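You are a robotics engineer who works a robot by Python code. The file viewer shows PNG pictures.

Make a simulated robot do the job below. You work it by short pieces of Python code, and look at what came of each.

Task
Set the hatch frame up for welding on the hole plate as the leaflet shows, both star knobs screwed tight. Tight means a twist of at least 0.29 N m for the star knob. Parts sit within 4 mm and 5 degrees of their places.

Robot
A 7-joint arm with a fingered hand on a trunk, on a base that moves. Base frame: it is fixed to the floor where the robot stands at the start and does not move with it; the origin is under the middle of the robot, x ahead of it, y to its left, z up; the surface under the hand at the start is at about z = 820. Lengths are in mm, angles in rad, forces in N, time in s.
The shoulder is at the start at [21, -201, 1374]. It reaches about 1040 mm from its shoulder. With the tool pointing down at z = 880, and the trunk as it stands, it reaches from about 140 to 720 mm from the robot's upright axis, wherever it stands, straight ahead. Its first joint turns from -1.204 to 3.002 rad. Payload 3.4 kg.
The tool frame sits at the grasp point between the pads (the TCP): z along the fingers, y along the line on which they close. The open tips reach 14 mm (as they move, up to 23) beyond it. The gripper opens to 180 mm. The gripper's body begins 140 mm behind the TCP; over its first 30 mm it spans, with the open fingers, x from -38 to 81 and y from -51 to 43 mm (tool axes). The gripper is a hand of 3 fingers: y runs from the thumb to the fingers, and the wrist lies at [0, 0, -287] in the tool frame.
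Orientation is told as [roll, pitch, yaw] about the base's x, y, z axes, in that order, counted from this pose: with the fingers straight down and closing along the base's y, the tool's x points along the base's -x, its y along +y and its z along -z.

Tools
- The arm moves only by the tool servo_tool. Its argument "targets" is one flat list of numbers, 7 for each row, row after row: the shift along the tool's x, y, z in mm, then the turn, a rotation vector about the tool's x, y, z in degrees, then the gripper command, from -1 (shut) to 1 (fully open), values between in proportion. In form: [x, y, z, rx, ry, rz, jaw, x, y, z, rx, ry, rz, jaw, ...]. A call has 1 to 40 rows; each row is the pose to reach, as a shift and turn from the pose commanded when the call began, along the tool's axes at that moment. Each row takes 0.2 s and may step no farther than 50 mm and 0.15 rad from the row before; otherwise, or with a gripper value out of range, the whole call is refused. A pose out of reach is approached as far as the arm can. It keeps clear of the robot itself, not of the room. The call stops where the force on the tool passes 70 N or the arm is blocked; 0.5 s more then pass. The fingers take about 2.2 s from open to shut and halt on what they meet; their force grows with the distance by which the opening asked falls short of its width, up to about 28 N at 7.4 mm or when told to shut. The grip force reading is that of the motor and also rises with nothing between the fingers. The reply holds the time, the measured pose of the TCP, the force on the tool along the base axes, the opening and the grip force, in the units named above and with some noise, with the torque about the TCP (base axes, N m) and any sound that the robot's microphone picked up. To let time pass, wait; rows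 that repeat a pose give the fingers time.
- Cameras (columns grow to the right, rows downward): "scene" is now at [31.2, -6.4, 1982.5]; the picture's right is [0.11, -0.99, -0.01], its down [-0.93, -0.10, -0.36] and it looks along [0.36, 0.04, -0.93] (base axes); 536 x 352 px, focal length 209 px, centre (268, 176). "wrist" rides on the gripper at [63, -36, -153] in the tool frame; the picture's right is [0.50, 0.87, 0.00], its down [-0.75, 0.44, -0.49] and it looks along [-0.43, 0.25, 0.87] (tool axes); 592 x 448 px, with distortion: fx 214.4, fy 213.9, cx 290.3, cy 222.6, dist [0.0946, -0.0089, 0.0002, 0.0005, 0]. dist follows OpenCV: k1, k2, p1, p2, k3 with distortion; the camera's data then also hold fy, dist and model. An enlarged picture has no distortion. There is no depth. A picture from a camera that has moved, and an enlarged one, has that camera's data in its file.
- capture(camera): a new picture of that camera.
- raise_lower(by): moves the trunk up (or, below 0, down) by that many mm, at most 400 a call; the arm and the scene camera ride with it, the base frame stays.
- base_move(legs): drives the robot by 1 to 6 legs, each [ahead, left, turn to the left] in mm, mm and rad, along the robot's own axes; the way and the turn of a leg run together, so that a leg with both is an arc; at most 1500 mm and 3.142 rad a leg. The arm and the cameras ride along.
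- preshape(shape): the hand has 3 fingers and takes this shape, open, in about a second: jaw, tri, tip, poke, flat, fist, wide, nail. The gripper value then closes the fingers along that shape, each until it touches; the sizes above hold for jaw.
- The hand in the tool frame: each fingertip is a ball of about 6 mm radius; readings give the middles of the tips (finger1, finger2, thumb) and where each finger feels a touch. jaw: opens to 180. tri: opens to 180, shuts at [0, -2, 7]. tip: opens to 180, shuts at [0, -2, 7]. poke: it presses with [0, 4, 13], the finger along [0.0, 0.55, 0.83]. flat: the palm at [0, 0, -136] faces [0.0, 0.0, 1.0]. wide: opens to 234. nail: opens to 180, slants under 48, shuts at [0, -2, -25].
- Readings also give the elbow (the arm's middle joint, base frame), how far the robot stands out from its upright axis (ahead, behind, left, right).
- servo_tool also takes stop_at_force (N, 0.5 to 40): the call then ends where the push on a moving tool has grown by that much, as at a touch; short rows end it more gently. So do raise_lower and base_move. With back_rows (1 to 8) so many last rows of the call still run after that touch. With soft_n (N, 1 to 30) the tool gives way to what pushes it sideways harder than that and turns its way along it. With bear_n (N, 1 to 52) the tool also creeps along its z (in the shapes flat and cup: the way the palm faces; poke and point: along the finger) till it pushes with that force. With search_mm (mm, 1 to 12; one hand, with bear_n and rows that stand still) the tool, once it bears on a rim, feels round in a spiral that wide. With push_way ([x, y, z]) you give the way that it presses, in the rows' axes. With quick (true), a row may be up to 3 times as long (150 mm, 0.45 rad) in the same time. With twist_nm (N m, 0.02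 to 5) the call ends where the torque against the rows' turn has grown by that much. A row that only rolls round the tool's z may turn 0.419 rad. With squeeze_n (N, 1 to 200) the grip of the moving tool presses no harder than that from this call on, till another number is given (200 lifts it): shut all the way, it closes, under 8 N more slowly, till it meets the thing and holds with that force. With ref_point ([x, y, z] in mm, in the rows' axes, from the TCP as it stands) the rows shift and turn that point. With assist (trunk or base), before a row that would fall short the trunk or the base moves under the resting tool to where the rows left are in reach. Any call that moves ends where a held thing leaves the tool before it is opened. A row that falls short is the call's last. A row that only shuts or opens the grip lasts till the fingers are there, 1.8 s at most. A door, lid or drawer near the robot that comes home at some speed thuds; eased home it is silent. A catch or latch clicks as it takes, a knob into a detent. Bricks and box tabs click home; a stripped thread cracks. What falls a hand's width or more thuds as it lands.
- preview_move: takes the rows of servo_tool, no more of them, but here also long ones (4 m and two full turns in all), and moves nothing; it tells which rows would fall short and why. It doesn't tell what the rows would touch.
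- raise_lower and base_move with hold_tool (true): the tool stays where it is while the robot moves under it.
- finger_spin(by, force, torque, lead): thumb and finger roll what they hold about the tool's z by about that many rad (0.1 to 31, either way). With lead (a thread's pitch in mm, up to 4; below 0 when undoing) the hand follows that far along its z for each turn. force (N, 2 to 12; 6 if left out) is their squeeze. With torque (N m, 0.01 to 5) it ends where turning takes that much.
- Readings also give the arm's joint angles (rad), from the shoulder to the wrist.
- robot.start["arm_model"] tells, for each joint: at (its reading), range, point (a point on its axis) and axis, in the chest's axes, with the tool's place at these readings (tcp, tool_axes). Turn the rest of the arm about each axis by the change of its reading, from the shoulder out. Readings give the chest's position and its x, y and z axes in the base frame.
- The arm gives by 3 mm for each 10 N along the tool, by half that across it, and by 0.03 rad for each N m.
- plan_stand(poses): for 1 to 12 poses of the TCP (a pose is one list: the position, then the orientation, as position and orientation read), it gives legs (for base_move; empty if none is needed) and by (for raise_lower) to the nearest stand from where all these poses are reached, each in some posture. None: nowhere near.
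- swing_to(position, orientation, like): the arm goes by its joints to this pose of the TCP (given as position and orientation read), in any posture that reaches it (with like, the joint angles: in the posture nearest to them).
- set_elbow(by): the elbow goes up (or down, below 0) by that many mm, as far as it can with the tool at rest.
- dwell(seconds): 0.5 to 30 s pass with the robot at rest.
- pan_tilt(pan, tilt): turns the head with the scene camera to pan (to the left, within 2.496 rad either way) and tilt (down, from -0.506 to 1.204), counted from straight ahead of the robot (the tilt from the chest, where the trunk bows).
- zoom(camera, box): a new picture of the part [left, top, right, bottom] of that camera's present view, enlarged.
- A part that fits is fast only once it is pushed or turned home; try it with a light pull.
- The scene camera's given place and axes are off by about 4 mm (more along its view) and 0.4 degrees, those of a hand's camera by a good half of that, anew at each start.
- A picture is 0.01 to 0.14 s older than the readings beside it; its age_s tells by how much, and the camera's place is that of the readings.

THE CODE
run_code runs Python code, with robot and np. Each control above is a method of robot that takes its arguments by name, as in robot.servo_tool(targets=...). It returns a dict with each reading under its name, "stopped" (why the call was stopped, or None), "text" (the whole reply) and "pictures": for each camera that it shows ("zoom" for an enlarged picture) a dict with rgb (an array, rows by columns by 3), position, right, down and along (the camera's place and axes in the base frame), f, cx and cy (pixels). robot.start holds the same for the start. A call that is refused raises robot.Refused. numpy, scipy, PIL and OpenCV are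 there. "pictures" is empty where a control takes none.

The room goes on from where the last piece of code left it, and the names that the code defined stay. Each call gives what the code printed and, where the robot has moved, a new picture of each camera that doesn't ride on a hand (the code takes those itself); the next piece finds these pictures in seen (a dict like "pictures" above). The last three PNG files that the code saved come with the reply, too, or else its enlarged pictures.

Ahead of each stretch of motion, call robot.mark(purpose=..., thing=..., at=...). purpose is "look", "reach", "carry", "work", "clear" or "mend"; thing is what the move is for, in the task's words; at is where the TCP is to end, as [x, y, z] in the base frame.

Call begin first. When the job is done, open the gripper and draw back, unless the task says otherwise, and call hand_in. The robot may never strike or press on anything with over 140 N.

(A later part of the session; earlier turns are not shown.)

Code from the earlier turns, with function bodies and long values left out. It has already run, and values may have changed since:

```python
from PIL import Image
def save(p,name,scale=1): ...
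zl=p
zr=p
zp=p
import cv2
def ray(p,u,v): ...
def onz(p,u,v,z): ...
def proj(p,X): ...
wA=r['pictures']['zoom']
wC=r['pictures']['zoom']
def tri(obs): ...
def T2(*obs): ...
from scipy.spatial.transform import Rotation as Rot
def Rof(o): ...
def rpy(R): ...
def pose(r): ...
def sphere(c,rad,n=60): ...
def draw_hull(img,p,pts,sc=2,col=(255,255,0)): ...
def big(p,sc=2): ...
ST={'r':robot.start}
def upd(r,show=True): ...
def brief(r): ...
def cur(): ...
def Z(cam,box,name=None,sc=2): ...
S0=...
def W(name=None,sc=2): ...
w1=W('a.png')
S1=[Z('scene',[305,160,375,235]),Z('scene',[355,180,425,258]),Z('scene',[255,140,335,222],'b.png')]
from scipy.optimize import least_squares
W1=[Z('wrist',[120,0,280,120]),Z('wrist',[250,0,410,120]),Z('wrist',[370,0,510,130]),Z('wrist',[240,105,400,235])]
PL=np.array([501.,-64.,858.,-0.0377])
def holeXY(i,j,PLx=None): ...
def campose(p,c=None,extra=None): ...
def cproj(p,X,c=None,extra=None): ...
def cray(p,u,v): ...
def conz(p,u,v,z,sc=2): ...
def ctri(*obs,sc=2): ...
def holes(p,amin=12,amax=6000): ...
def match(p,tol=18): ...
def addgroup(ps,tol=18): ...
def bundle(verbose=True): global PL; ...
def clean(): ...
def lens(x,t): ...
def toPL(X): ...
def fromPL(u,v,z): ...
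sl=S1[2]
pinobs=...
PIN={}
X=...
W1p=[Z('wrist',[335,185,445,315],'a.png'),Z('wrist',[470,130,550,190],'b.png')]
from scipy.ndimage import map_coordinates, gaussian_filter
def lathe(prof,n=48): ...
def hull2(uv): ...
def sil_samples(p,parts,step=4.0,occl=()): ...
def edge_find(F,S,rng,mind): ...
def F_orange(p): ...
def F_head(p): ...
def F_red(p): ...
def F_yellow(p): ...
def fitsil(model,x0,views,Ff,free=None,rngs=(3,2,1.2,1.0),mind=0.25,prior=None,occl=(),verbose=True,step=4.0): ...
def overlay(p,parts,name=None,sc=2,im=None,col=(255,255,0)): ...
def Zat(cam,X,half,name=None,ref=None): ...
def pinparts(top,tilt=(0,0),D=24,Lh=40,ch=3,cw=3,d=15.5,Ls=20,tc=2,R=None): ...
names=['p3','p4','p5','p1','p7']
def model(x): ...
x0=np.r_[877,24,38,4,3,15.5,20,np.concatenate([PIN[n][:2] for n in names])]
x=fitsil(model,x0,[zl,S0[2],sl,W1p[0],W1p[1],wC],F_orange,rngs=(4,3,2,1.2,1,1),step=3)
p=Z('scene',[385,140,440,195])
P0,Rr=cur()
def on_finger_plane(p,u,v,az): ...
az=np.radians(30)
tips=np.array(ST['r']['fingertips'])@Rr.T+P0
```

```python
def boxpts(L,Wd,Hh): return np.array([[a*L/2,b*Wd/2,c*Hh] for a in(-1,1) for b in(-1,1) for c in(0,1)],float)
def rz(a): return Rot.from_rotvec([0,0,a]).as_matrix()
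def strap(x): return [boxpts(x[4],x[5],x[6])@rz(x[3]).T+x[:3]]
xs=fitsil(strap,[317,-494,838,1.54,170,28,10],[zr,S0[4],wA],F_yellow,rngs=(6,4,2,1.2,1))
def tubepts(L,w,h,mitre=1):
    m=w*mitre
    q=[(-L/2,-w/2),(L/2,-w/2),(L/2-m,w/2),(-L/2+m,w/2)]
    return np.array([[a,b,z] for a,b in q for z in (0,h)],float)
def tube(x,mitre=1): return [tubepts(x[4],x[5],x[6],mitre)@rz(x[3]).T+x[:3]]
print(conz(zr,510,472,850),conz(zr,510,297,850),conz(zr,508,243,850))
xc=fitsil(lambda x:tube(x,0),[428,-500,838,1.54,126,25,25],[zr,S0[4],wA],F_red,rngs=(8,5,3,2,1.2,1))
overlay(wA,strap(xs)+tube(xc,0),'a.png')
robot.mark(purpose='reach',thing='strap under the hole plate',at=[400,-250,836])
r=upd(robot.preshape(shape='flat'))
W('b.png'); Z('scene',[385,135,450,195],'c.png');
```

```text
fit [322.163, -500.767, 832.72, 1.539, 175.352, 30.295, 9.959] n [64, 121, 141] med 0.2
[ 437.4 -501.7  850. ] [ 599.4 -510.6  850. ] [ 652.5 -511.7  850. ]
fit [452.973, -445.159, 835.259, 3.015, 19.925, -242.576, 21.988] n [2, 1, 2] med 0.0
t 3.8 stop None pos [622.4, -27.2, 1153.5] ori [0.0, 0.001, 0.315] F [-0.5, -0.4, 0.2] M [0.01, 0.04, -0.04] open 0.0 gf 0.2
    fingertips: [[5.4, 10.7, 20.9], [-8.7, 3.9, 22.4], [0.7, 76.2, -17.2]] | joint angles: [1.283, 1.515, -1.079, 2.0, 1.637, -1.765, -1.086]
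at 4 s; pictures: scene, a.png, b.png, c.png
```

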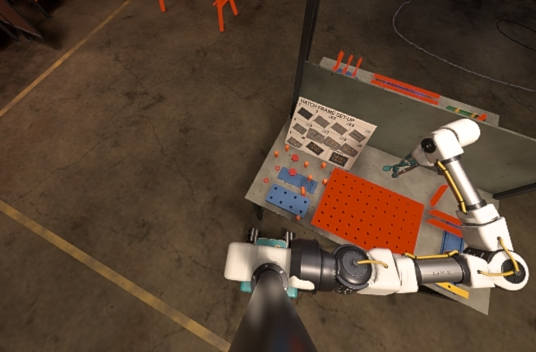

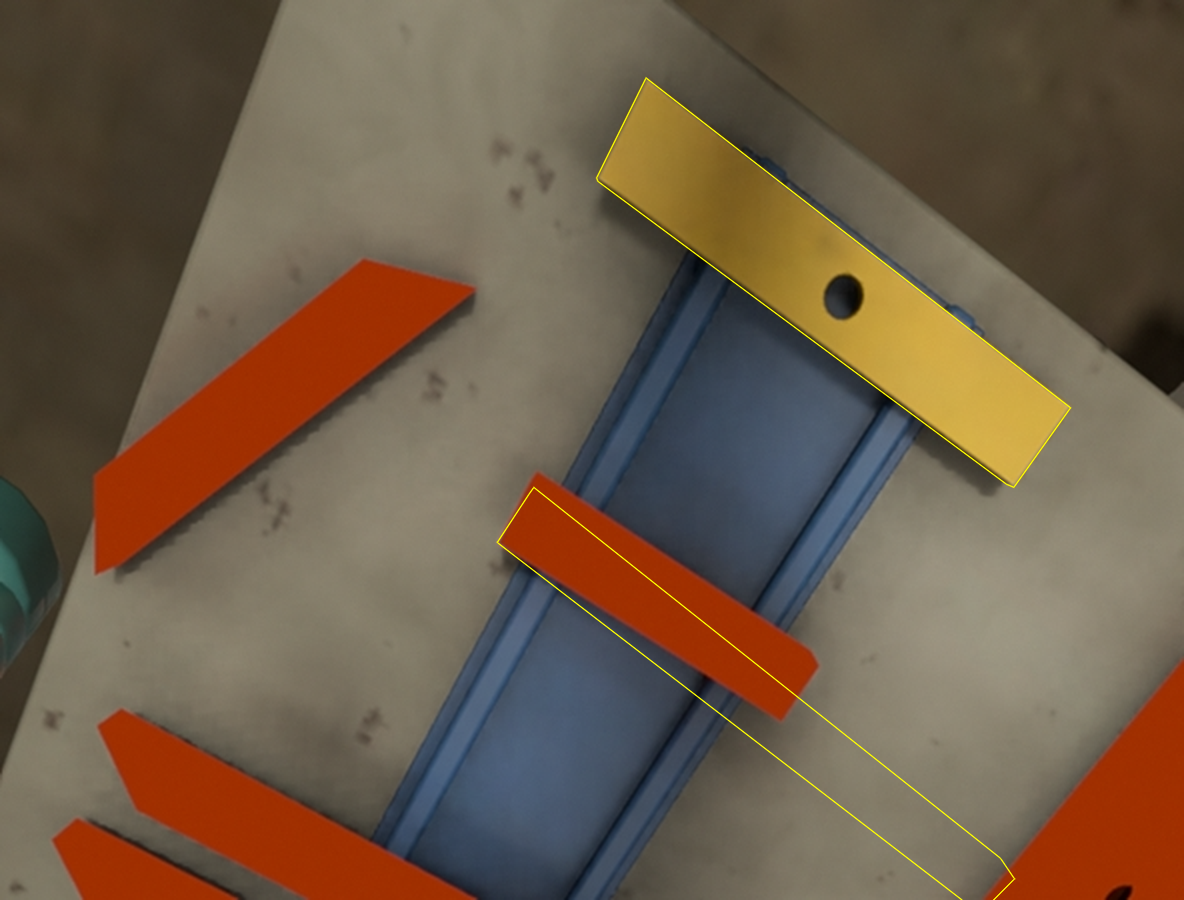

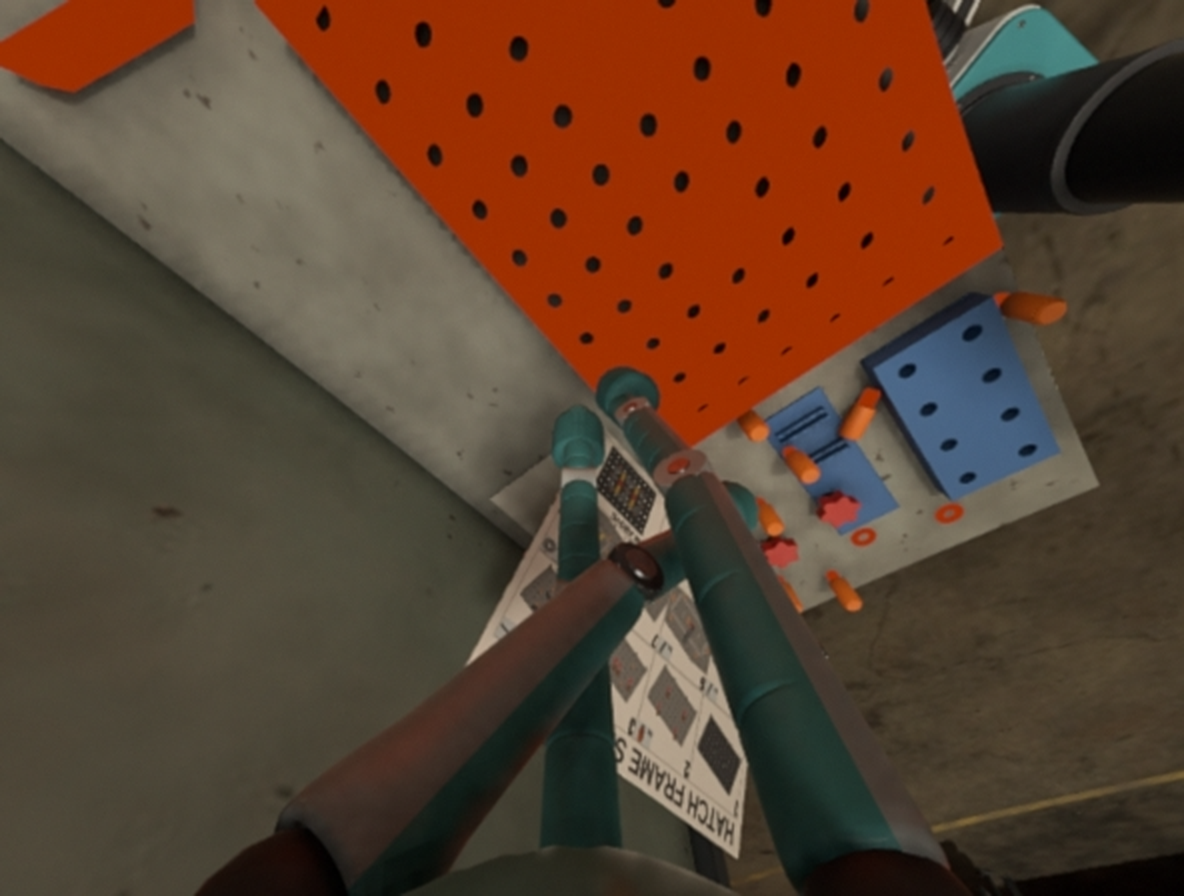

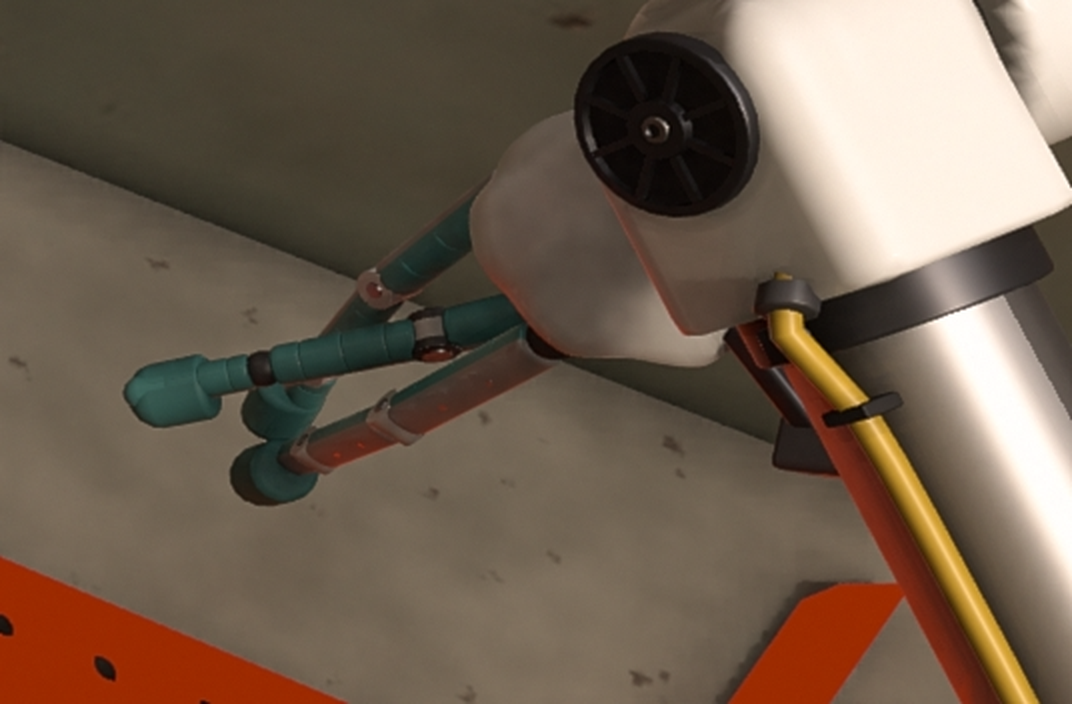

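```python
p=Z('scene',[258,192,300,226],'a.png')
p2=Z('scene',[255,140,335,222])
AM=robot.start['arm_model']
QA=np.array(AM['at']); AXS=np.array(AM['axis']); AXS/=np.linalg.norm(AXS,axis=1)[:,None]; PTS=np.array(AM['point']); RNG=np.array(AM['range'])
TA=np.array(AM['tool_axes']).T; U_,_,Vt_=np.linalg.svd(TA); TA=U_@Vt_
def chest(r=None):
    r=ST['r'] if r is None else r
    C=np.array(r['chest axes'],float).T; U,_,Vt=np.linalg.svd(C); return np.array(r['chest position'],float),U@Vt
def fk(q,ch=None):
    c,C=chest() if ch is None else ch
    R=np.eye(3); t=np.zeros(3); pts=[]; axs=[]
    for i in range(7):
        pts.append(R@PTS[i]+t); axs.append(R@AXS[i])
        Ri=Rot.from_rotvec(AXS[i]*(q[i]-QA[i])).as_matrix(); t=t+R@(PTS[i]-Ri@PTS[i]); R=R@Ri
    return C@(R@np.array(AM['tcp'])+t)+c, C@R@TA, np.array(pts)@C.T+c, np.array(axs)@C.T
def ik(P,R,q0,ch=None,wq=1.0):
    q0=np.array(q0,float); mid=RNG.mean(1); half=(RNG[:,1]-RNG[:,0])/2
    def res(q):
        p,Rq,_,_=fk(q,ch); return np.r_[p-P,300*Rot.from_matrix(Rq@R.T).as_rotvec(),wq*(q-q0),0.6*((q-mid)/half)**3]
    s=least_squares(res,np.clip(q0,RNG[:,0]+.04,RNG[:,1]-.04),bounds=(RNG[:,0]+.03,RNG[:,1]-.03))
    return s.x,np.linalg.norm(res(s.x)[:6])
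np.set_printoptions(precision=2,suppress=True,linewidth=160)
q=np.array(ST['r']['joint angles']); f=fk(q); print(f[0],ST['r']['position'],rpy(f[1]),f[2][3],ST['r']['elbow'])
E2=np.array([-np.cos(np.pi/6),.5,0]); UP2=np.array([-.5,-np.cos(np.pi/6),0])
def probeR(beta,pitch=0):
    a=PL[3]-beta; z=np.array([np.cos(a),np.sin(a),0]); l=np.array([-np.sin(a),np.cos(a),0]); up=np.array([0,0,1.])
    R=np.stack([l,up,z],1)@np.stack([E2,UP2,[0,0,1]],1).T
    v=np.array([-np.sin(PL[3]),np.cos(PL[3]),0])
    return Rot.from_rotvec(v*pitch).as_matrix()@R
TIP2=np.array([-83.2,48.1,7.3])
Rp=probeR(np.radians(30)); print(np.linalg.det(Rp),rpy(Rp))
for u in (-300,-200,-90):
    P=fromPL(u,-200,838)-Rp@TIP2
    qq=q.copy(); P0,Rr=cur()
    for s in np.linspace(0,1,16)[1:]:
        Rs=Rot.from_rotvec(s*Rot.from_matrix(Rp@Rr.T).as_rotvec()).as_matrix()@Rr
        qq,e=ik(P0+(P-P0)*s,Rs,qq)
    print(u,P,qq,e,fk(qq)[2][3],fk(qq)[2][6])
```

```text
[ 618.09  -19.19 1157.07] [622.4, -27.2, 1153.5] [-0.01  0.    0.32] [ 305.02 -199.21 1374.54] [306.3, -200.9, 1374.3]
0.9999999999999999 [-1.57 -0.52  1.02]
-300 [ 137.81 -324.43  838.06] [-0.78  0.83 -1.26  0.92 -0.85 -1.96  0.9 ] 0.003621406116099977 [  36.48 -160.63 1166.29] [ -59.62 -202.17  838.04]
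-200 [ 237.77 -327.51  838.06] [-0.49  1.01 -1.6   1.12 -0.64 -1.98  0.87] 0.0031301100552600576 [ 129.01 -179.34 1170.64] [  40.34 -205.25  838.04]
-90 [ 347.71 -330.9   838.06] [-0.12  1.12 -1.92  1.21 -0.52 -1.9   0.83] 0.0029530934937428456 [ 208.34 -178.77 1182.19] [ 150.28 -208.64  838.04]
at 4 s; pictures: a.png
```

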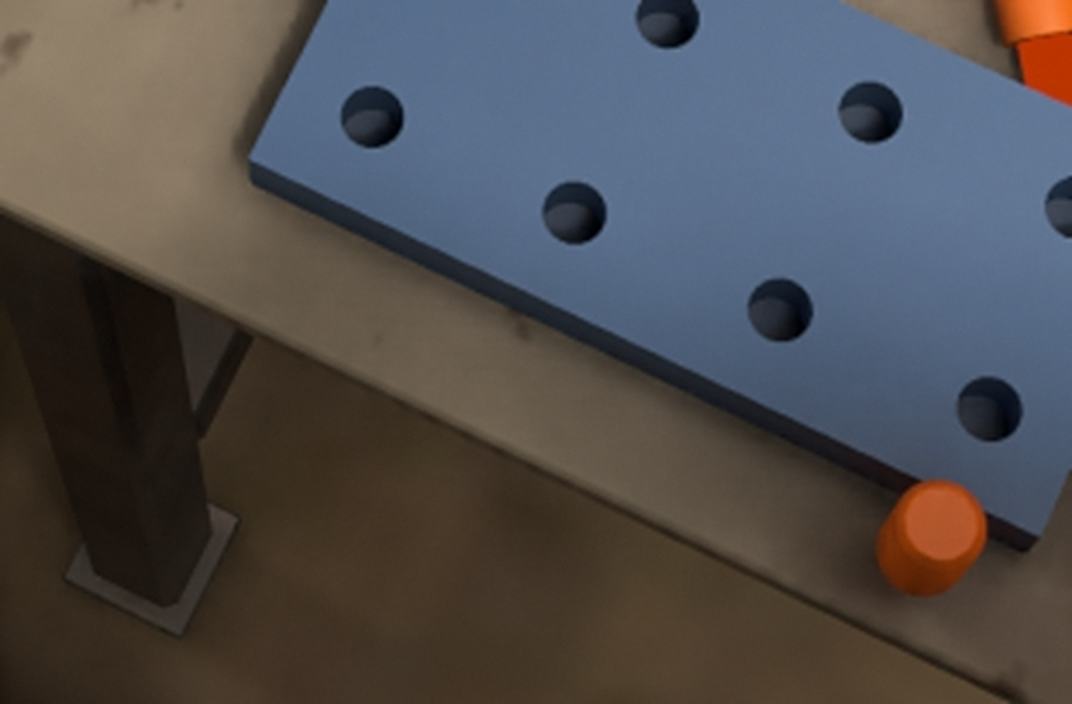

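```python
from scipy.spatial.transform import Slerp
from scipy.ndimage import gaussian_filter1d
ST['jaw']=1.0
def J(op): return float(np.clip(op/90.-1,-1,1))
def RY(yaw): return Rof([0,0,yaw])
def mkpath(wps,start=None,vmax=44.,wmax=0.135,round_mm=25.,vend=None,v0=14.,acc=16.,jaw0=None):
    """wps: (P,R,jaw or None). Rounded corners, eased start and end. Gives list of (P,R,jaw)."""
    P0,Rs=cur() if start is None else start; j0=ST['jaw'] if jaw0 is None else jaw0
    Ps=[np.array(P0,float)];Rl=[Rs];Js=[j0]
    for P,R,j in wps:
        Ps.append(np.array(P,float));Rl.append(Rl[-1] if R is None else R);Js.append(Js[-1] if j is None else j)
    L=[max(np.linalg.norm(Ps[i+1]-Ps[i]),np.linalg.norm(Rot.from_matrix(Rl[i+1]@Rl[i].T).as_rotvec())*vmax/wmax,abs(Js[i+1]-Js[i])*vmax/0.18,1e-3) for i in range(len(Ps)-1)]
    S=np.r_[0,np.cumsum(L)]; n=max(int(S[-1]*2),20); s=np.linspace(0,S[-1],n)
    Pp=np.stack([np.interp(s,S,[p[k] for p in Ps]) for k in range(3)],1); Jp=np.interp(s,S,Js)
    Q=Slerp(S,Rot.from_matrix(np.array(Rl)))(np.clip(s,0,S[-1])).as_quat()
    for i in range(1,n):
        if Q[i]@Q[i-1]<0: Q[i]=-Q[i]
    if len(wps)>1 and round_mm>0:
        sg=round_mm/2/(S[-1]/n); m=min(n-1,int(4*sg)+1)
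        def sm(A):
            B=np.concatenate([2*A[0]-A[m:0:-1],A,2*A[-1]-A[-2:-m-2:-1]]); return gaussian_filter1d(B,sg,axis=0,mode='nearest')[m:m+n]
        Pp=sm(Pp); Q=sm(Q)
    vend=v0*0.6 if vend is None else vend
    t=[0.]; ds=S[-1]/(n-1)
    v=np.minimum(vmax,np.minimum(np.sqrt(v0**2+2*acc*s),np.sqrt(vend**2+2*acc*0.6*(S[-1]-s))))
    t=np.r_[0,np.cumsum(ds/((v[1:]+v[:-1])/2))]; N=max(1,int(np.ceil(t[-1])))
    out=[]
    for tt in np.linspace(0,t[-1],N+1)[1:]:
        qq=np.array([np.interp(tt,t,Q[:,k]) for k in range(4)])
        out.append((np.array([np.interp(tt,t,Pp[:,k]) for k in range(3)]),Rot.from_quat(qq).as_matrix(),float(np.interp(tt,t,Jp))))
    out[-1]=(Ps[-1],Rl[-1],Js[-1])
    return out
def rows_of(path,start=None):
    P0,Rs=cur() if start is None else start; T=[]
    for P,R,j in path:
        T+=list(Rs.T@(P-P0))+list(np.degrees(Rot.from_matrix(Rs.T@R).as_rotvec()))+[float(np.clip(j,-1,1))]
    return [round(float(t),4) for t in T]
def run(path,start=None,show=True,**kw):
    assert len(path)<=40,len(path)
    r=robot.servo_tool(targets=rows_of(path,start),**kw); ST['jaw']=path[-1][2]; ST['cmd']=path[-1][:2]
    return upd(r,show)
def prev(path,start=None):
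    r=robot.preview_move(targets=rows_of(path,start)); print(len(path),'rows:',r['text']); return r
def follow(path,q=None,ch=None):
    q=np.array(ST['r']['joint angles']) if q is None else q; out=[]
    for P,R,j in path:
        q,e=ik(P,R,q,ch); out.append(np.r_[q,e,fk(q,ch)[2][3]])
    return np.array(out)
Rp=probeR(np.radians(30))
Pa=fromPL(-265,-200,838)-Rp@TIP2
P0,Rr=cur()
def mid(Ra,Rb,s): return Rot.from_rotvec(s*Rot.from_matrix(Rb@Ra.T).as_rotvec()).as_matrix()@Ra
path=mkpath([([230,-300,1040],mid(Rr,Rp,.7),None),([Pa[0]-10,Pa[1],930],mid(Rr,Rp,.95),None),(Pa,Rp,None)],round_mm=60)
prev(path); print(follow(path)[::2])
prev(path+[(fromPL(-90,-200,838)-Rp@TIP2,Rp,1)]);
```

```text
19 rows: would fall short: row 5, 6, 7, 8, 9, 10, 11, 12, 13, 14, 15, 16, 17, 18, 19 (row 5: joint 4 at its end (1 is at the shoulder); short by 39.0 mm and 0.087 rad; another posture of the arm reaches the last pose; with assist the robot looks for a place from which the rows are in reach)
fingertips at the last pose, as now bent (base frame): [[191.0, -334.0, 827.0], [195.0, -327.0, 840.0], [177.0, -282.0, 773.0]]
[[   1.26    1.6    -1.1     2.06    1.61   -1.7    -1.11    0.    278.01 -210.88 1382.21]
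 [   1.19    1.89   -1.19    2.36    1.44   -1.47   -1.08    0.    175.03 -232.81 1420.45]
 [   2.52    2.29   -2.17    2.48    0.97   -1.98   -1.47   26.11  115.79 -181.22 1174.67]
 [   2.23    2.54   -1.97    2.48    0.88   -1.65   -1.74   65.54   -5.83 -153.83 1181.7 ]
 [   0.43    2.45   -2.07    2.41   -0.92   -0.76    0.43    0.     95.97 -145.65 1620.57]
 [   0.47    2.23   -2.42    2.21   -1.19   -1.22    0.63    0.    121.31 -189.53 1559.7 ]
 [   0.15    1.64   -2.54    1.96   -0.87   -1.98    0.9     4.97  230.63 -226.03 1376.86]
 [  -1.12    1.17   -1.01    1.48   -0.95   -1.98    0.79    9.31   99.74 -224.56 1282.79]
 [  -0.93    0.95   -1.04    1.16   -0.98   -1.93    0.79    0.     51.71 -192.4  1214.81]
 [  -0.85    0.85   -1.03    0.97   -1.02   -1.87    0.81    0.     34.66 -168.54 1179.53]]
20 rows: would fall short: row 5, 6, 7, 8, 9, 10, 11, 12, 13, 14, 15, 16, 17, 18, 19, 20 (row 5: joint 4 at its end (1 is at the shoulder); short by 39.0 mm and 0.087 rad; another posture of the arm reaches the last pose; with assist the robot looks for a place from which the rows are in reach)
fingertips at the last pose, as now bent (base frame): [[366.0, -340.0, 827.0], [370.0, -332.0, 840.0], [352.0, -288.0, 773.0]]
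at 4 s; pictures: scene
```

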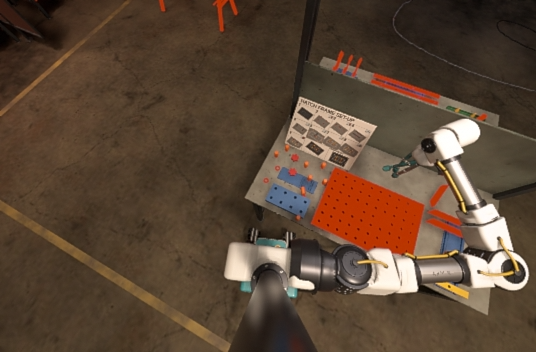

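```python
def finger_pts(r_tip=96.2):
    """capsule centre lines of the three fingers (tool frame) for a tip radius"""
    b=np.array([30.,-140]); d=np.array([r_tip,-21.]); L1,L2=86.,52.
    D=np.linalg.norm(d-b); a=(L1*L1-L2*L2+D*D)/(2*D); h=np.sqrt(max(L1*L1-a*a,0)); e=(d-b)/D; m=b+a*e+h*np.array([e[1],-e[0]])
    pl=np.concatenate([np.linspace(b,m,9),np.linspace(m,d,6),np.linspace(d,[r_tip,7],4)])
    return [np.stack([pl[:,0]*np.cos(a_),pl[:,0]*np.sin(a_),pl[:,1]],1) for a_ in np.radians([30,150,270])]
BODY=np.concatenate([lathe([(43,-136),(45,-187),(50,-300)],12),np.array([[81,-51,-140],[81,-30,-140],[60,-60,-140],[90,-55,-175]])])
def handpts(P,R,op=180): return np.concatenate(finger_pts(op/2+6.2)+[BODY])@R.T+P
def wp_wrist(Wp,R): return (np.array(Wp,float)+R@[0,0,287],R,None)
wps=[wp_wrist([470,-290,1330],mid(Rr,Rp,.25)),wp_wrist([220,-380,1190],mid(Rr,Rp,.6)),wp_wrist([-10,-290,1010],mid(Rr,Rp,.9)),([Pa[0]-12,Pa[1],880],Rp,None),(Pa,Rp,None)]
path=mkpath(wps,round_mm=70)
prev(path); F=follow(path)
for (P,R,j),f in zip(path,F):
    Hh=toPL(handpts(P,R)); m=Hh[:,0]>-225
    print(P,f[:8],round(Hh[m,2].min()) if m.any() else None,round(Hh[:,0].max()))
prev(path+[(fromPL(-90,-200,838)-Rp@TIP2,Rp,1)]);
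```

```text
25 rows: would fall short: row 18, 19 (row 18: joint 1, 7 at its end (1 is at the shoulder); short by 44.0 mm and 0.105 rad; another posture of the arm reaches the last pose; with assist the robot looks for a place from which the rows are in reach)
fingertips at the last pose, as now bent (base frame): [[191.0, -334.0, 827.0], [195.0, -327.0, 840.0], [177.0, -282.0, 773.0]]
[ 618.53  -47.17 1148.09] [ 1.26  1.57 -1.1   1.99  1.61 -1.72 -1.15  0.  ] 1139 180
[ 611.9   -81.33 1138.84] [ 1.23  1.65 -1.12  2.01  1.58 -1.64 -1.21  0.  ] 1126 174
[ 604.06 -121.74 1127.89] [ 1.19  1.73 -1.15  2.02  1.54 -1.55 -1.29  0.  ] 1111 167
[ 596.22 -162.15 1116.94] [ 1.15  1.82 -1.19  2.02  1.5  -1.44 -1.36  0.  ] 1096 161
[ 588.38 -202.56 1106.  ] [ 1.13  1.89 -1.24  2.    1.46 -1.33 -1.42  0.  ] 1081 154
[ 580.54 -242.96 1095.05] [ 1.11  1.95 -1.3   1.98  1.43 -1.22 -1.48  0.  ] 1066 147
[ 572.61 -283.32 1084.11] [ 1.1   1.99 -1.37  1.94  1.4  -1.1  -1.54  0.  ] 1051 140
[ 563.23 -322.99 1073.35] [ 1.09  2.03 -1.45  1.91  1.36 -0.98 -1.59  0.  ] 1036 132
[ 547.44 -359.57 1063.36] [ 1.1   2.09 -1.54  1.89  1.3  -0.84 -1.61  0.  ] 1021 117
[ 522.95 -391.96 1054.42] [ 1.13  2.16 -1.68  1.91  1.15 -0.67 -1.57  0.  ] 1005 93
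[ 494.83 -422.61 1045.92] [ 1.23  2.24 -1.85  1.9   0.94 -0.53 -1.5   0.  ] 989 66
[ 466.23 -452.9  1037.46] [ 1.39  2.32 -2.    1.86  0.74 -0.42 -1.48  0.01] 974 38
[ 437.11 -480.9  1028.84] [ 1.56  2.42 -2.11  1.8   0.58 -0.32 -1.51  0.  ] 960 9
[ 405.37 -496.85 1019.31] [ 1.71  2.53 -2.18  1.74  0.44 -0.22 -1.55  0.  ] 946 -23
[ 369.44 -493.52 1008.35] [ 1.    2.19 -2.31  1.46 -1.48 -0.61  1.02  0.05] 931 -60
[ 331.43 -480.65  996.67] [ 1.16  2.24 -2.5   1.46 -1.48 -0.77  0.91  0.  ] 916 -99
[ 293.24 -466.25  984.82] [ 1.43  2.44 -2.54  1.43 -1.73 -0.74  0.87  0.01] 985 -138
[ 256.72 -450.39  972.06] [ 1.53  2.54 -2.54  1.38 -1.93 -0.78  0.94 18.16] 972 -176
[ 226.9  -428.96  955.67] [ 1.54  2.54 -2.54  1.32 -2.05 -0.82  1.05 59.76] 956 -207
[ 205.28 -400.72  934.84] [ 1.56  2.54 -2.54  1.29 -2.15 -0.84  1.11 98.52] None -230
[ 187.14 -370.31  912.1 ] [  1.57   2.54  -2.54   1.28  -2.24  -0.84   1.16 135.54] None -249
[ 173.96 -345.29  888.82] [  1.6    2.54  -2.54   1.26  -2.33  -0.84   1.21 166.16] None -263
[ 170.13 -332.54  866.86] [  2.43   2.54  -2.54   0.06  -2.83  -1.63   1.4  123.64] None -268
[ 171.3  -327.56  848.99] [  2.44   2.54  -2.54   0.06  -2.83  -1.61   1.39 127.2 ] None -267
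[ 172.8  -325.51  838.06] [  2.45   2.54  -2.54   0.06  -2.83  -1.6    1.38 129.3 ] None -265
26 rows: would fall short: row 18, 19 (row 18: joint 1, 7 at its end (1 is at the shoulder); short by 44.0 mm and 0.105 rad; another posture of the arm reaches the last pose; with assist the robot looks for a place from which the rows are in reach)
fingertips at the last pose, as now bent (base frame): [[366.0, -340.0, 827.0], [370.0, -332.0, 840.0], [352.0, -288.0, 773.0]]
at 4 s; pictures: scene
```

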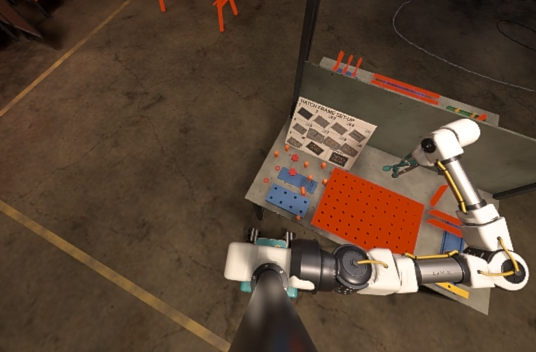

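```python
rng_=np.random.default_rng(1); good=[]
for k in range(30):
    w1_=np.array([450,-250,1290])+rng_.normal(size=3)*40; w2_=np.array([200,-300,1130])+rng_.normal(size=3)*50; w3_=np.array([10,-240,980])+rng_.normal(size=3)*30
    s1,s2,s3=np.array([.25,.62,.92])+rng_.normal(size=3)*[.07,.08,.03]
    wps=[wp_wrist(w1_,mid(Rr,Rp,s1)),wp_wrist(w2_,mid(Rr,Rp,s2)),wp_wrist(w3_,mid(Rr,Rp,s3)),([Pa[0]-12,Pa[1],875],Rp,None),(Pa,Rp,None)]
    path=mkpath(wps,round_mm=70)
    cl=1e9
    for P,R,j in path:
        Hh=toPL(handpts(P,R)); m=Hh[:,0]>-228
        if m.any(): cl=min(cl,Hh[m,2].min())
    if cl<915: continue
    t=robot.preview_move(targets=rows_of(path))['text'].split('\n')[0]
    print(k,len(path),round(cl),t[:110])
    if 'short' not in t: good.append((len(path),cl,wps))
```

```text
0 22 918 every row is in reach
29 23 922 every row is in reach
at 4 s; pictures: scene
```

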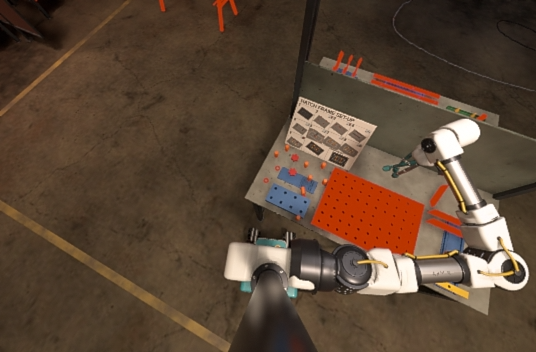

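```python
wps=good[1][2]
path=mkpath(wps,round_mm=70)
for (P,R,j) in path[::2]:
    Hh=toPL(handpts(P,R)); m=Hh[:,0]>-228
    print(P,round(Hh[m,2].min()) if m.any() else None,round(Hh[:,0].max()))
ins=mkpath([(fromPL(-85,-200,838)-Rp@TIP2,Rp,None)],start=(Pa,Rp))
t=prev(path+ins)['text']
assert 'short' not in t
robot.mark(purpose='reach',thing='strap under the hole plate',at=[float(v) for v in Pa])
upd(robot.preshape(shape='jaw'),False); ST['jaw']=1.0
path=mkpath(wps,round_mm=70)
r=run(path); print(r['elbow'])
w2=W('a.png')
```

```text
[ 613.31  -43.35 1143.83] 1135 174
[ 579.35 -103.68 1107.72] 1093 142
[ 542.49 -169.16 1068.54] 1047 107
[ 504.91 -233.91 1030.69] 1002 71
[ 456.57 -287.92 1012.8 ] 970 24
[ 400.05 -333.76 1010.08] 950 -32
[ 344.27 -377.66 1006.7 ] 933 -88
[ 302.28 -398.43  987.52] 987 -131
[ 263.06 -391.66  953.42] 954 -172
[ 206.62 -356.13  909.34] None -230
[ 173.86 -330.89  865.61] None -264
[ 172.8  -325.51  838.06] None -265
30 rows: every row is in reach
fingertips at the last pose, as now bent (base frame): [[371.0, -340.0, 827.0], [375.0, -332.0, 840.0], [357.0, -288.0, 773.0]]
t 12.7 stop stopped in row 23: the arm was blocked; the commanded pose is now the measured one pos [274.0, -398.8, 964.3] ori [-1.283, -0.53, 0.881] F [-0.1, 0.5, 1.0] M [-0.01, 0.01, 0.01] open 179.7 gf 0.1
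    fingertips: [[83.8, 48.3, 7.2], [-84.5, 48.5, 8.6], [0.0, -96.4, 8.0]] | joint angles: [1.478, 2.59, -2.576, 1.6, -1.78, -0.829, 0.705] | joints allow a turn about the tool's z of: [0.0, 0.0] | stops so far: 1 | stopped in row 23: the arm was blocked; the commanded pose is now the measured one
[-97.8, -155.3, 1356.4]
at 13 s; pictures: scene, a.png
```

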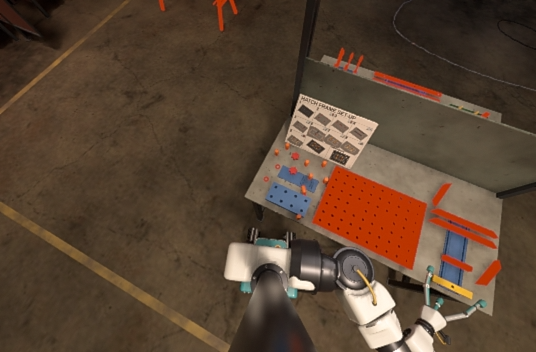

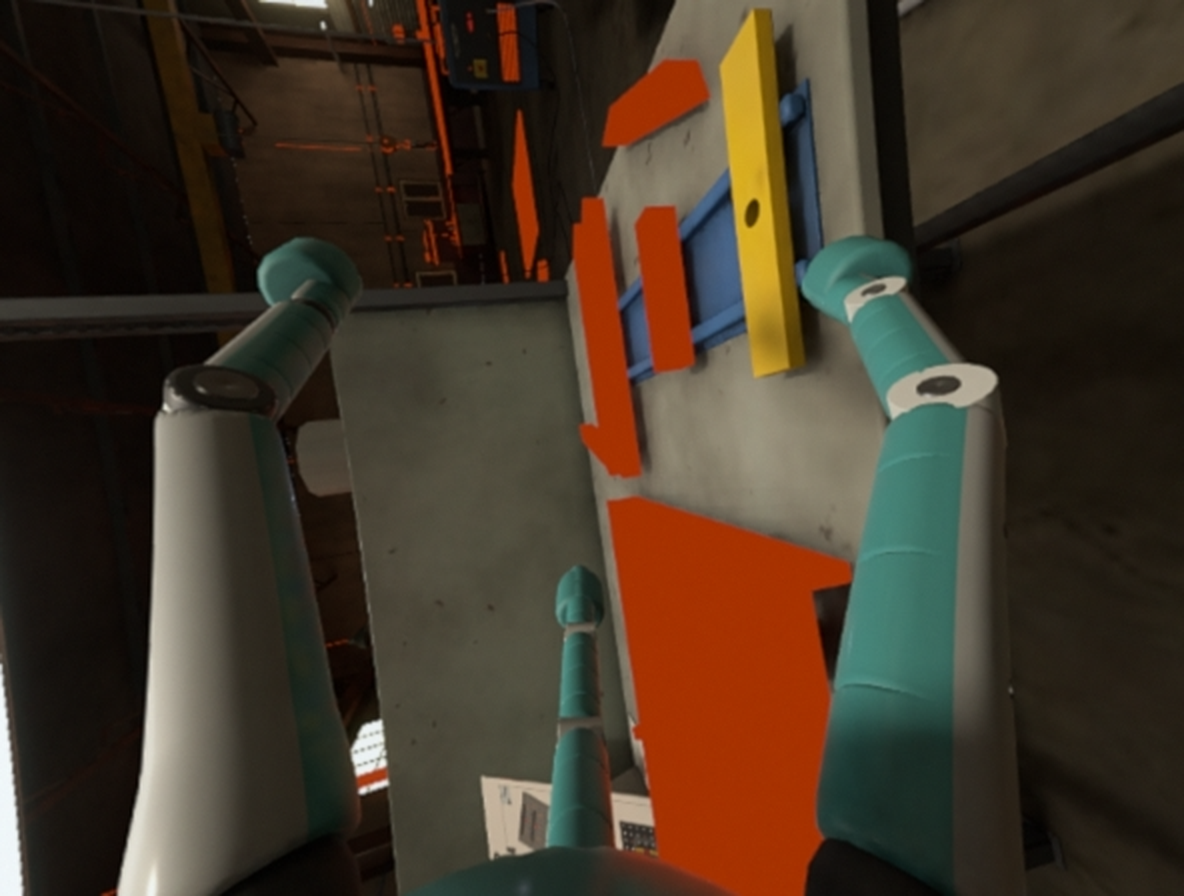

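```python
# pictures from here for the right-hand parts and the bench's front
W2=[Z('wrist',[280,0,420,200]),Z('wrist',[270,190,440,400],'a.png')]
S2=[Z('scene',[420,175,505,262],'b.png'),Z('scene',[425,235,510,305],'c.png')]
q=np.array(ST['r']['joint angles'])
sols=[]
rng_=np.random.default_rng(0)
for k in range(120):
    qq,e=ik(Pa,Rp,rng_.uniform(RNG[:,0],RNG[:,1]),wq=0.3)
    if e<1: sols.append(qq)
def clear(qq):
    P,R,pts,_=fk(qq); Hh=np.concatenate([handpts(P,R)]); Hh=toPL(Hh)
    dx=np.maximum(-205-Hh[:,0],0); dz=np.maximum(Hh[:,2]-862,0)
    return np.hypot(dx,dz).min(),P
out=[]
for s_ in sols:
    cs=[clear(q+(s_-q)*t) for t in np.linspace(0,1,25)]
    Pp=np.array([c[1] for c in cs]); dev=np.linalg.norm(Pp-np.linspace(Pp[0],Pp[-1],25),axis=1).max()
    marg=np.minimum(s_-RNG[:,0],RNG[:,1]-s_).min()
    out.append(np.r_[s_,np.linalg.norm(s_-q),min(c[0] for c in cs),dev,Pp[:,2].min(),marg,fk(s_)[2][3]])
out=np.array(out); print(out[np.argsort(out[:,7])][:45])
```

```text
[[  -0.78    0.95   -1.25    1.1    -0.86   -1.98    0.83    3.47    0.    367.55  829.94    0.03   64.36 -185.02 1169.34]
 [  -0.78    0.95   -1.25    1.1    -0.86   -1.98    0.83    3.47    0.    367.55  829.94    0.03   64.36 -185.02 1169.34]
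 [  -0.78    0.95   -1.25    1.1    -0.86   -1.98    0.83    3.47    0.    367.55  829.94    0.03   64.36 -185.02 1169.34]
 [  -0.79    0.95   -1.24    1.1    -0.86   -1.98    0.83    3.47    0.    368.06  829.78    0.03   63.8  -185.02 1169.56]
 [  -0.81    0.94   -1.2     1.09   -0.89   -1.96    0.82    3.49    0.    371.73  828.57    0.04   59.69 -184.98 1171.09]
 [  -0.83    0.93   -1.14    1.09   -0.92   -1.95    0.81    3.52    0.    377.06  826.79    0.06   53.68 -184.77 1173.26]
 [  -0.84    0.93   -1.14    1.09   -0.93   -1.94    0.81    3.53    0.    377.84  826.52    0.06   52.79 -184.72 1173.57]
 [  -0.86    0.92   -1.08    1.08   -0.97   -1.92    0.8     3.56    0.    382.88  824.82    0.08   47.03 -184.32 1175.53]
 [  -0.89    0.91   -1.03    1.08   -1.     -1.91    0.79    3.59    0.    387.72  823.18    0.1    41.47 -183.78 1177.32]
 [  -0.97    0.86   -0.83    1.07   -1.14   -1.83    0.75    3.71    0.    407.66  816.57    0.17   18.49 -179.95 1183.79]
 [  -1.01    0.83   -0.73    1.06   -1.21   -1.79    0.74    3.78    0.    418.84  813.08    0.14    5.79 -176.72 1186.71]
 [  -1.12    0.23    0.49    1.11   -2.36   -1.15    0.86    4.74    0.    637.5   799.01    0.03 -141.67  -48.84 1166.44]
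 [  -1.12    0.23    0.49    1.11   -2.36   -1.15    0.86    4.74    0.    637.51  799.01    0.03 -141.68  -48.83 1166.44]
 [  -1.12    0.23    0.49    1.11   -2.36   -1.15    0.86    4.74    0.    637.52  799.01    0.03 -141.68  -48.83 1166.44]
 [  -1.12    0.23    0.49    1.11   -2.36   -1.15    0.86    4.74    0.    637.53  799.01    0.03 -141.69  -48.82 1166.44]
 [  -1.12    0.23    0.49    1.11   -2.36   -1.15    0.86    4.74    0.    637.54  799.02    0.03 -141.69  -48.81 1166.44]
 [  -1.12    0.23    0.49    1.11   -2.36   -1.14    0.86    4.74    0.    637.54  799.02    0.03 -141.69  -48.81 1166.44]
 [  -1.12    0.23    0.49    1.11   -2.36   -1.14    0.86    4.74    0.    637.55  799.02    0.03 -141.7   -48.8  1166.44]
 [   2.36    2.19    1.89    1.1    -0.86   -1.98    0.83    4.83   54.84  962.61  797.37    0.03   64.35 -185.04 1169.35]
 [   2.36    2.19    1.89    1.1    -0.86   -1.98    0.83    4.83   54.84  962.61  797.37    0.03   64.35 -185.04 1169.35]
 [   2.36    2.19    1.89    1.1    -0.86   -1.98    0.83    4.83   54.84  962.61  797.37    0.03   64.35 -185.05 1169.35]
 [   2.36    2.19    1.89    1.1    -0.86   -1.98    0.83    4.83   54.84  962.61  797.37    0.03   64.34 -185.05 1169.35]
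 [   2.36    2.19    1.89    1.1    -0.86   -1.98    0.83    4.83   54.84  962.61  797.37    0.03   64.34 -185.05 1169.35]
 [   2.36    2.19    1.89    1.1    -0.86   -1.98    0.83    4.83   54.84  962.61  797.37    0.03   64.34 -185.05 1169.35]
 [   2.36    2.19    1.89    1.1    -0.86   -1.98    0.83    4.83   54.84  962.61  797.37    0.03   64.34 -185.05 1169.35]
 [   2.32    2.21    1.98    1.09   -0.91   -1.95    0.82    4.89   54.84  975.95  794.22    0.06   55.4  -184.87 1172.65]
 [   2.28    2.22    2.05    1.08   -0.96   -1.93    0.8     4.93   54.84  986.35  791.57    0.08   48.14 -184.44 1175.16]
 [   2.21    2.25    2.2     1.07   -1.06   -1.87    0.77    5.04   54.84 1010.03  784.84    0.13   30.62 -182.32 1180.57]
 [   2.21    2.26    2.21    1.07   -1.07   -1.87    0.77    5.05   54.84 1011.5   784.39    0.14   29.48 -182.13 1180.89]
 [  -0.61   -0.21    1.24    1.18   -0.35    0.99   -1.88    6.25    0.    855.29  825.04    0.2   -83.19  128.33 1034.04]
 [  -0.65   -0.2     1.18    1.2    -0.28    0.97   -1.92    6.25    0.    846.16  822.15    0.2   -91.39  124.4  1040.03]
 [  -0.66   -0.2     1.16    1.2    -0.24    0.97   -1.94    6.25    0.    841.8   820.83    0.2   -95.11  122.39 1042.9 ]
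 [  -0.72   -0.18    1.06    1.23   -0.12    0.94   -2.01    6.26    0.    825.15  816.16    0.22 -108.2   114.07 1053.8 ]
 [  -0.73   -0.18    1.05    1.23   -0.1     0.94   -2.02    6.26    0.    822.59  815.49    0.22 -110.07  112.7  1055.47]
 [  -0.73   -0.18    1.05    1.23   -0.1     0.94   -2.02    6.26    0.    822.13  815.38    0.22 -110.4   112.46 1055.77]
 [  -0.5    -0.21    1.44    1.14   -0.57    1.06   -1.77    6.27    0.    885.    835.26    0.19  -53.64  137.93 1015.44]
 [  -0.75   -0.17    1.      1.24   -0.04    0.93   -2.06    6.27    0.    813.44  812.11    0.23 -116.42  107.63 1061.43]
 [  -0.5    -0.21    1.45    1.14   -0.58    1.07   -1.77    6.27    0.    886.34  835.73    0.19  -52.27  138.22 1014.68]
 [  -0.86   -0.12    0.82    1.3     0.22    0.91   -2.22    6.33    0.    774.95  795.72    0.28 -138.39   83.14 1086.55]
 [  -0.36   -0.19    1.72    1.1    -0.86    1.18   -1.65    6.34    0.    921.36  838.06    0.22  -11.03  142.02  995.04]
 [  -0.33   -0.18    1.78    1.09   -0.93    1.21   -1.63    6.36    0.    928.61  838.06    0.23   -0.84  141.57  991.1 ]
 [  -0.32   -0.17    1.78    1.09   -0.93    1.21   -1.63    6.37    0.    928.9   838.06    0.23   -0.43  141.55  990.95]
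 [  -0.31   -0.17    1.81    1.08   -0.96    1.23   -1.62    6.38    0.    932.04  838.06    0.23    4.21  141.16  989.27]
 [  -0.28   -0.16    1.88    1.08   -1.02    1.26   -1.6     6.4     0.    938.67  838.05    0.24   14.53  139.93  985.79]
 [  -0.28   -0.16    1.88    1.08   -1.02    1.26   -1.6     6.4     0.    938.95  838.06    0.25   14.98  139.87  985.64]]
at 13 s; pictures: a.png, b.png, c.png
```

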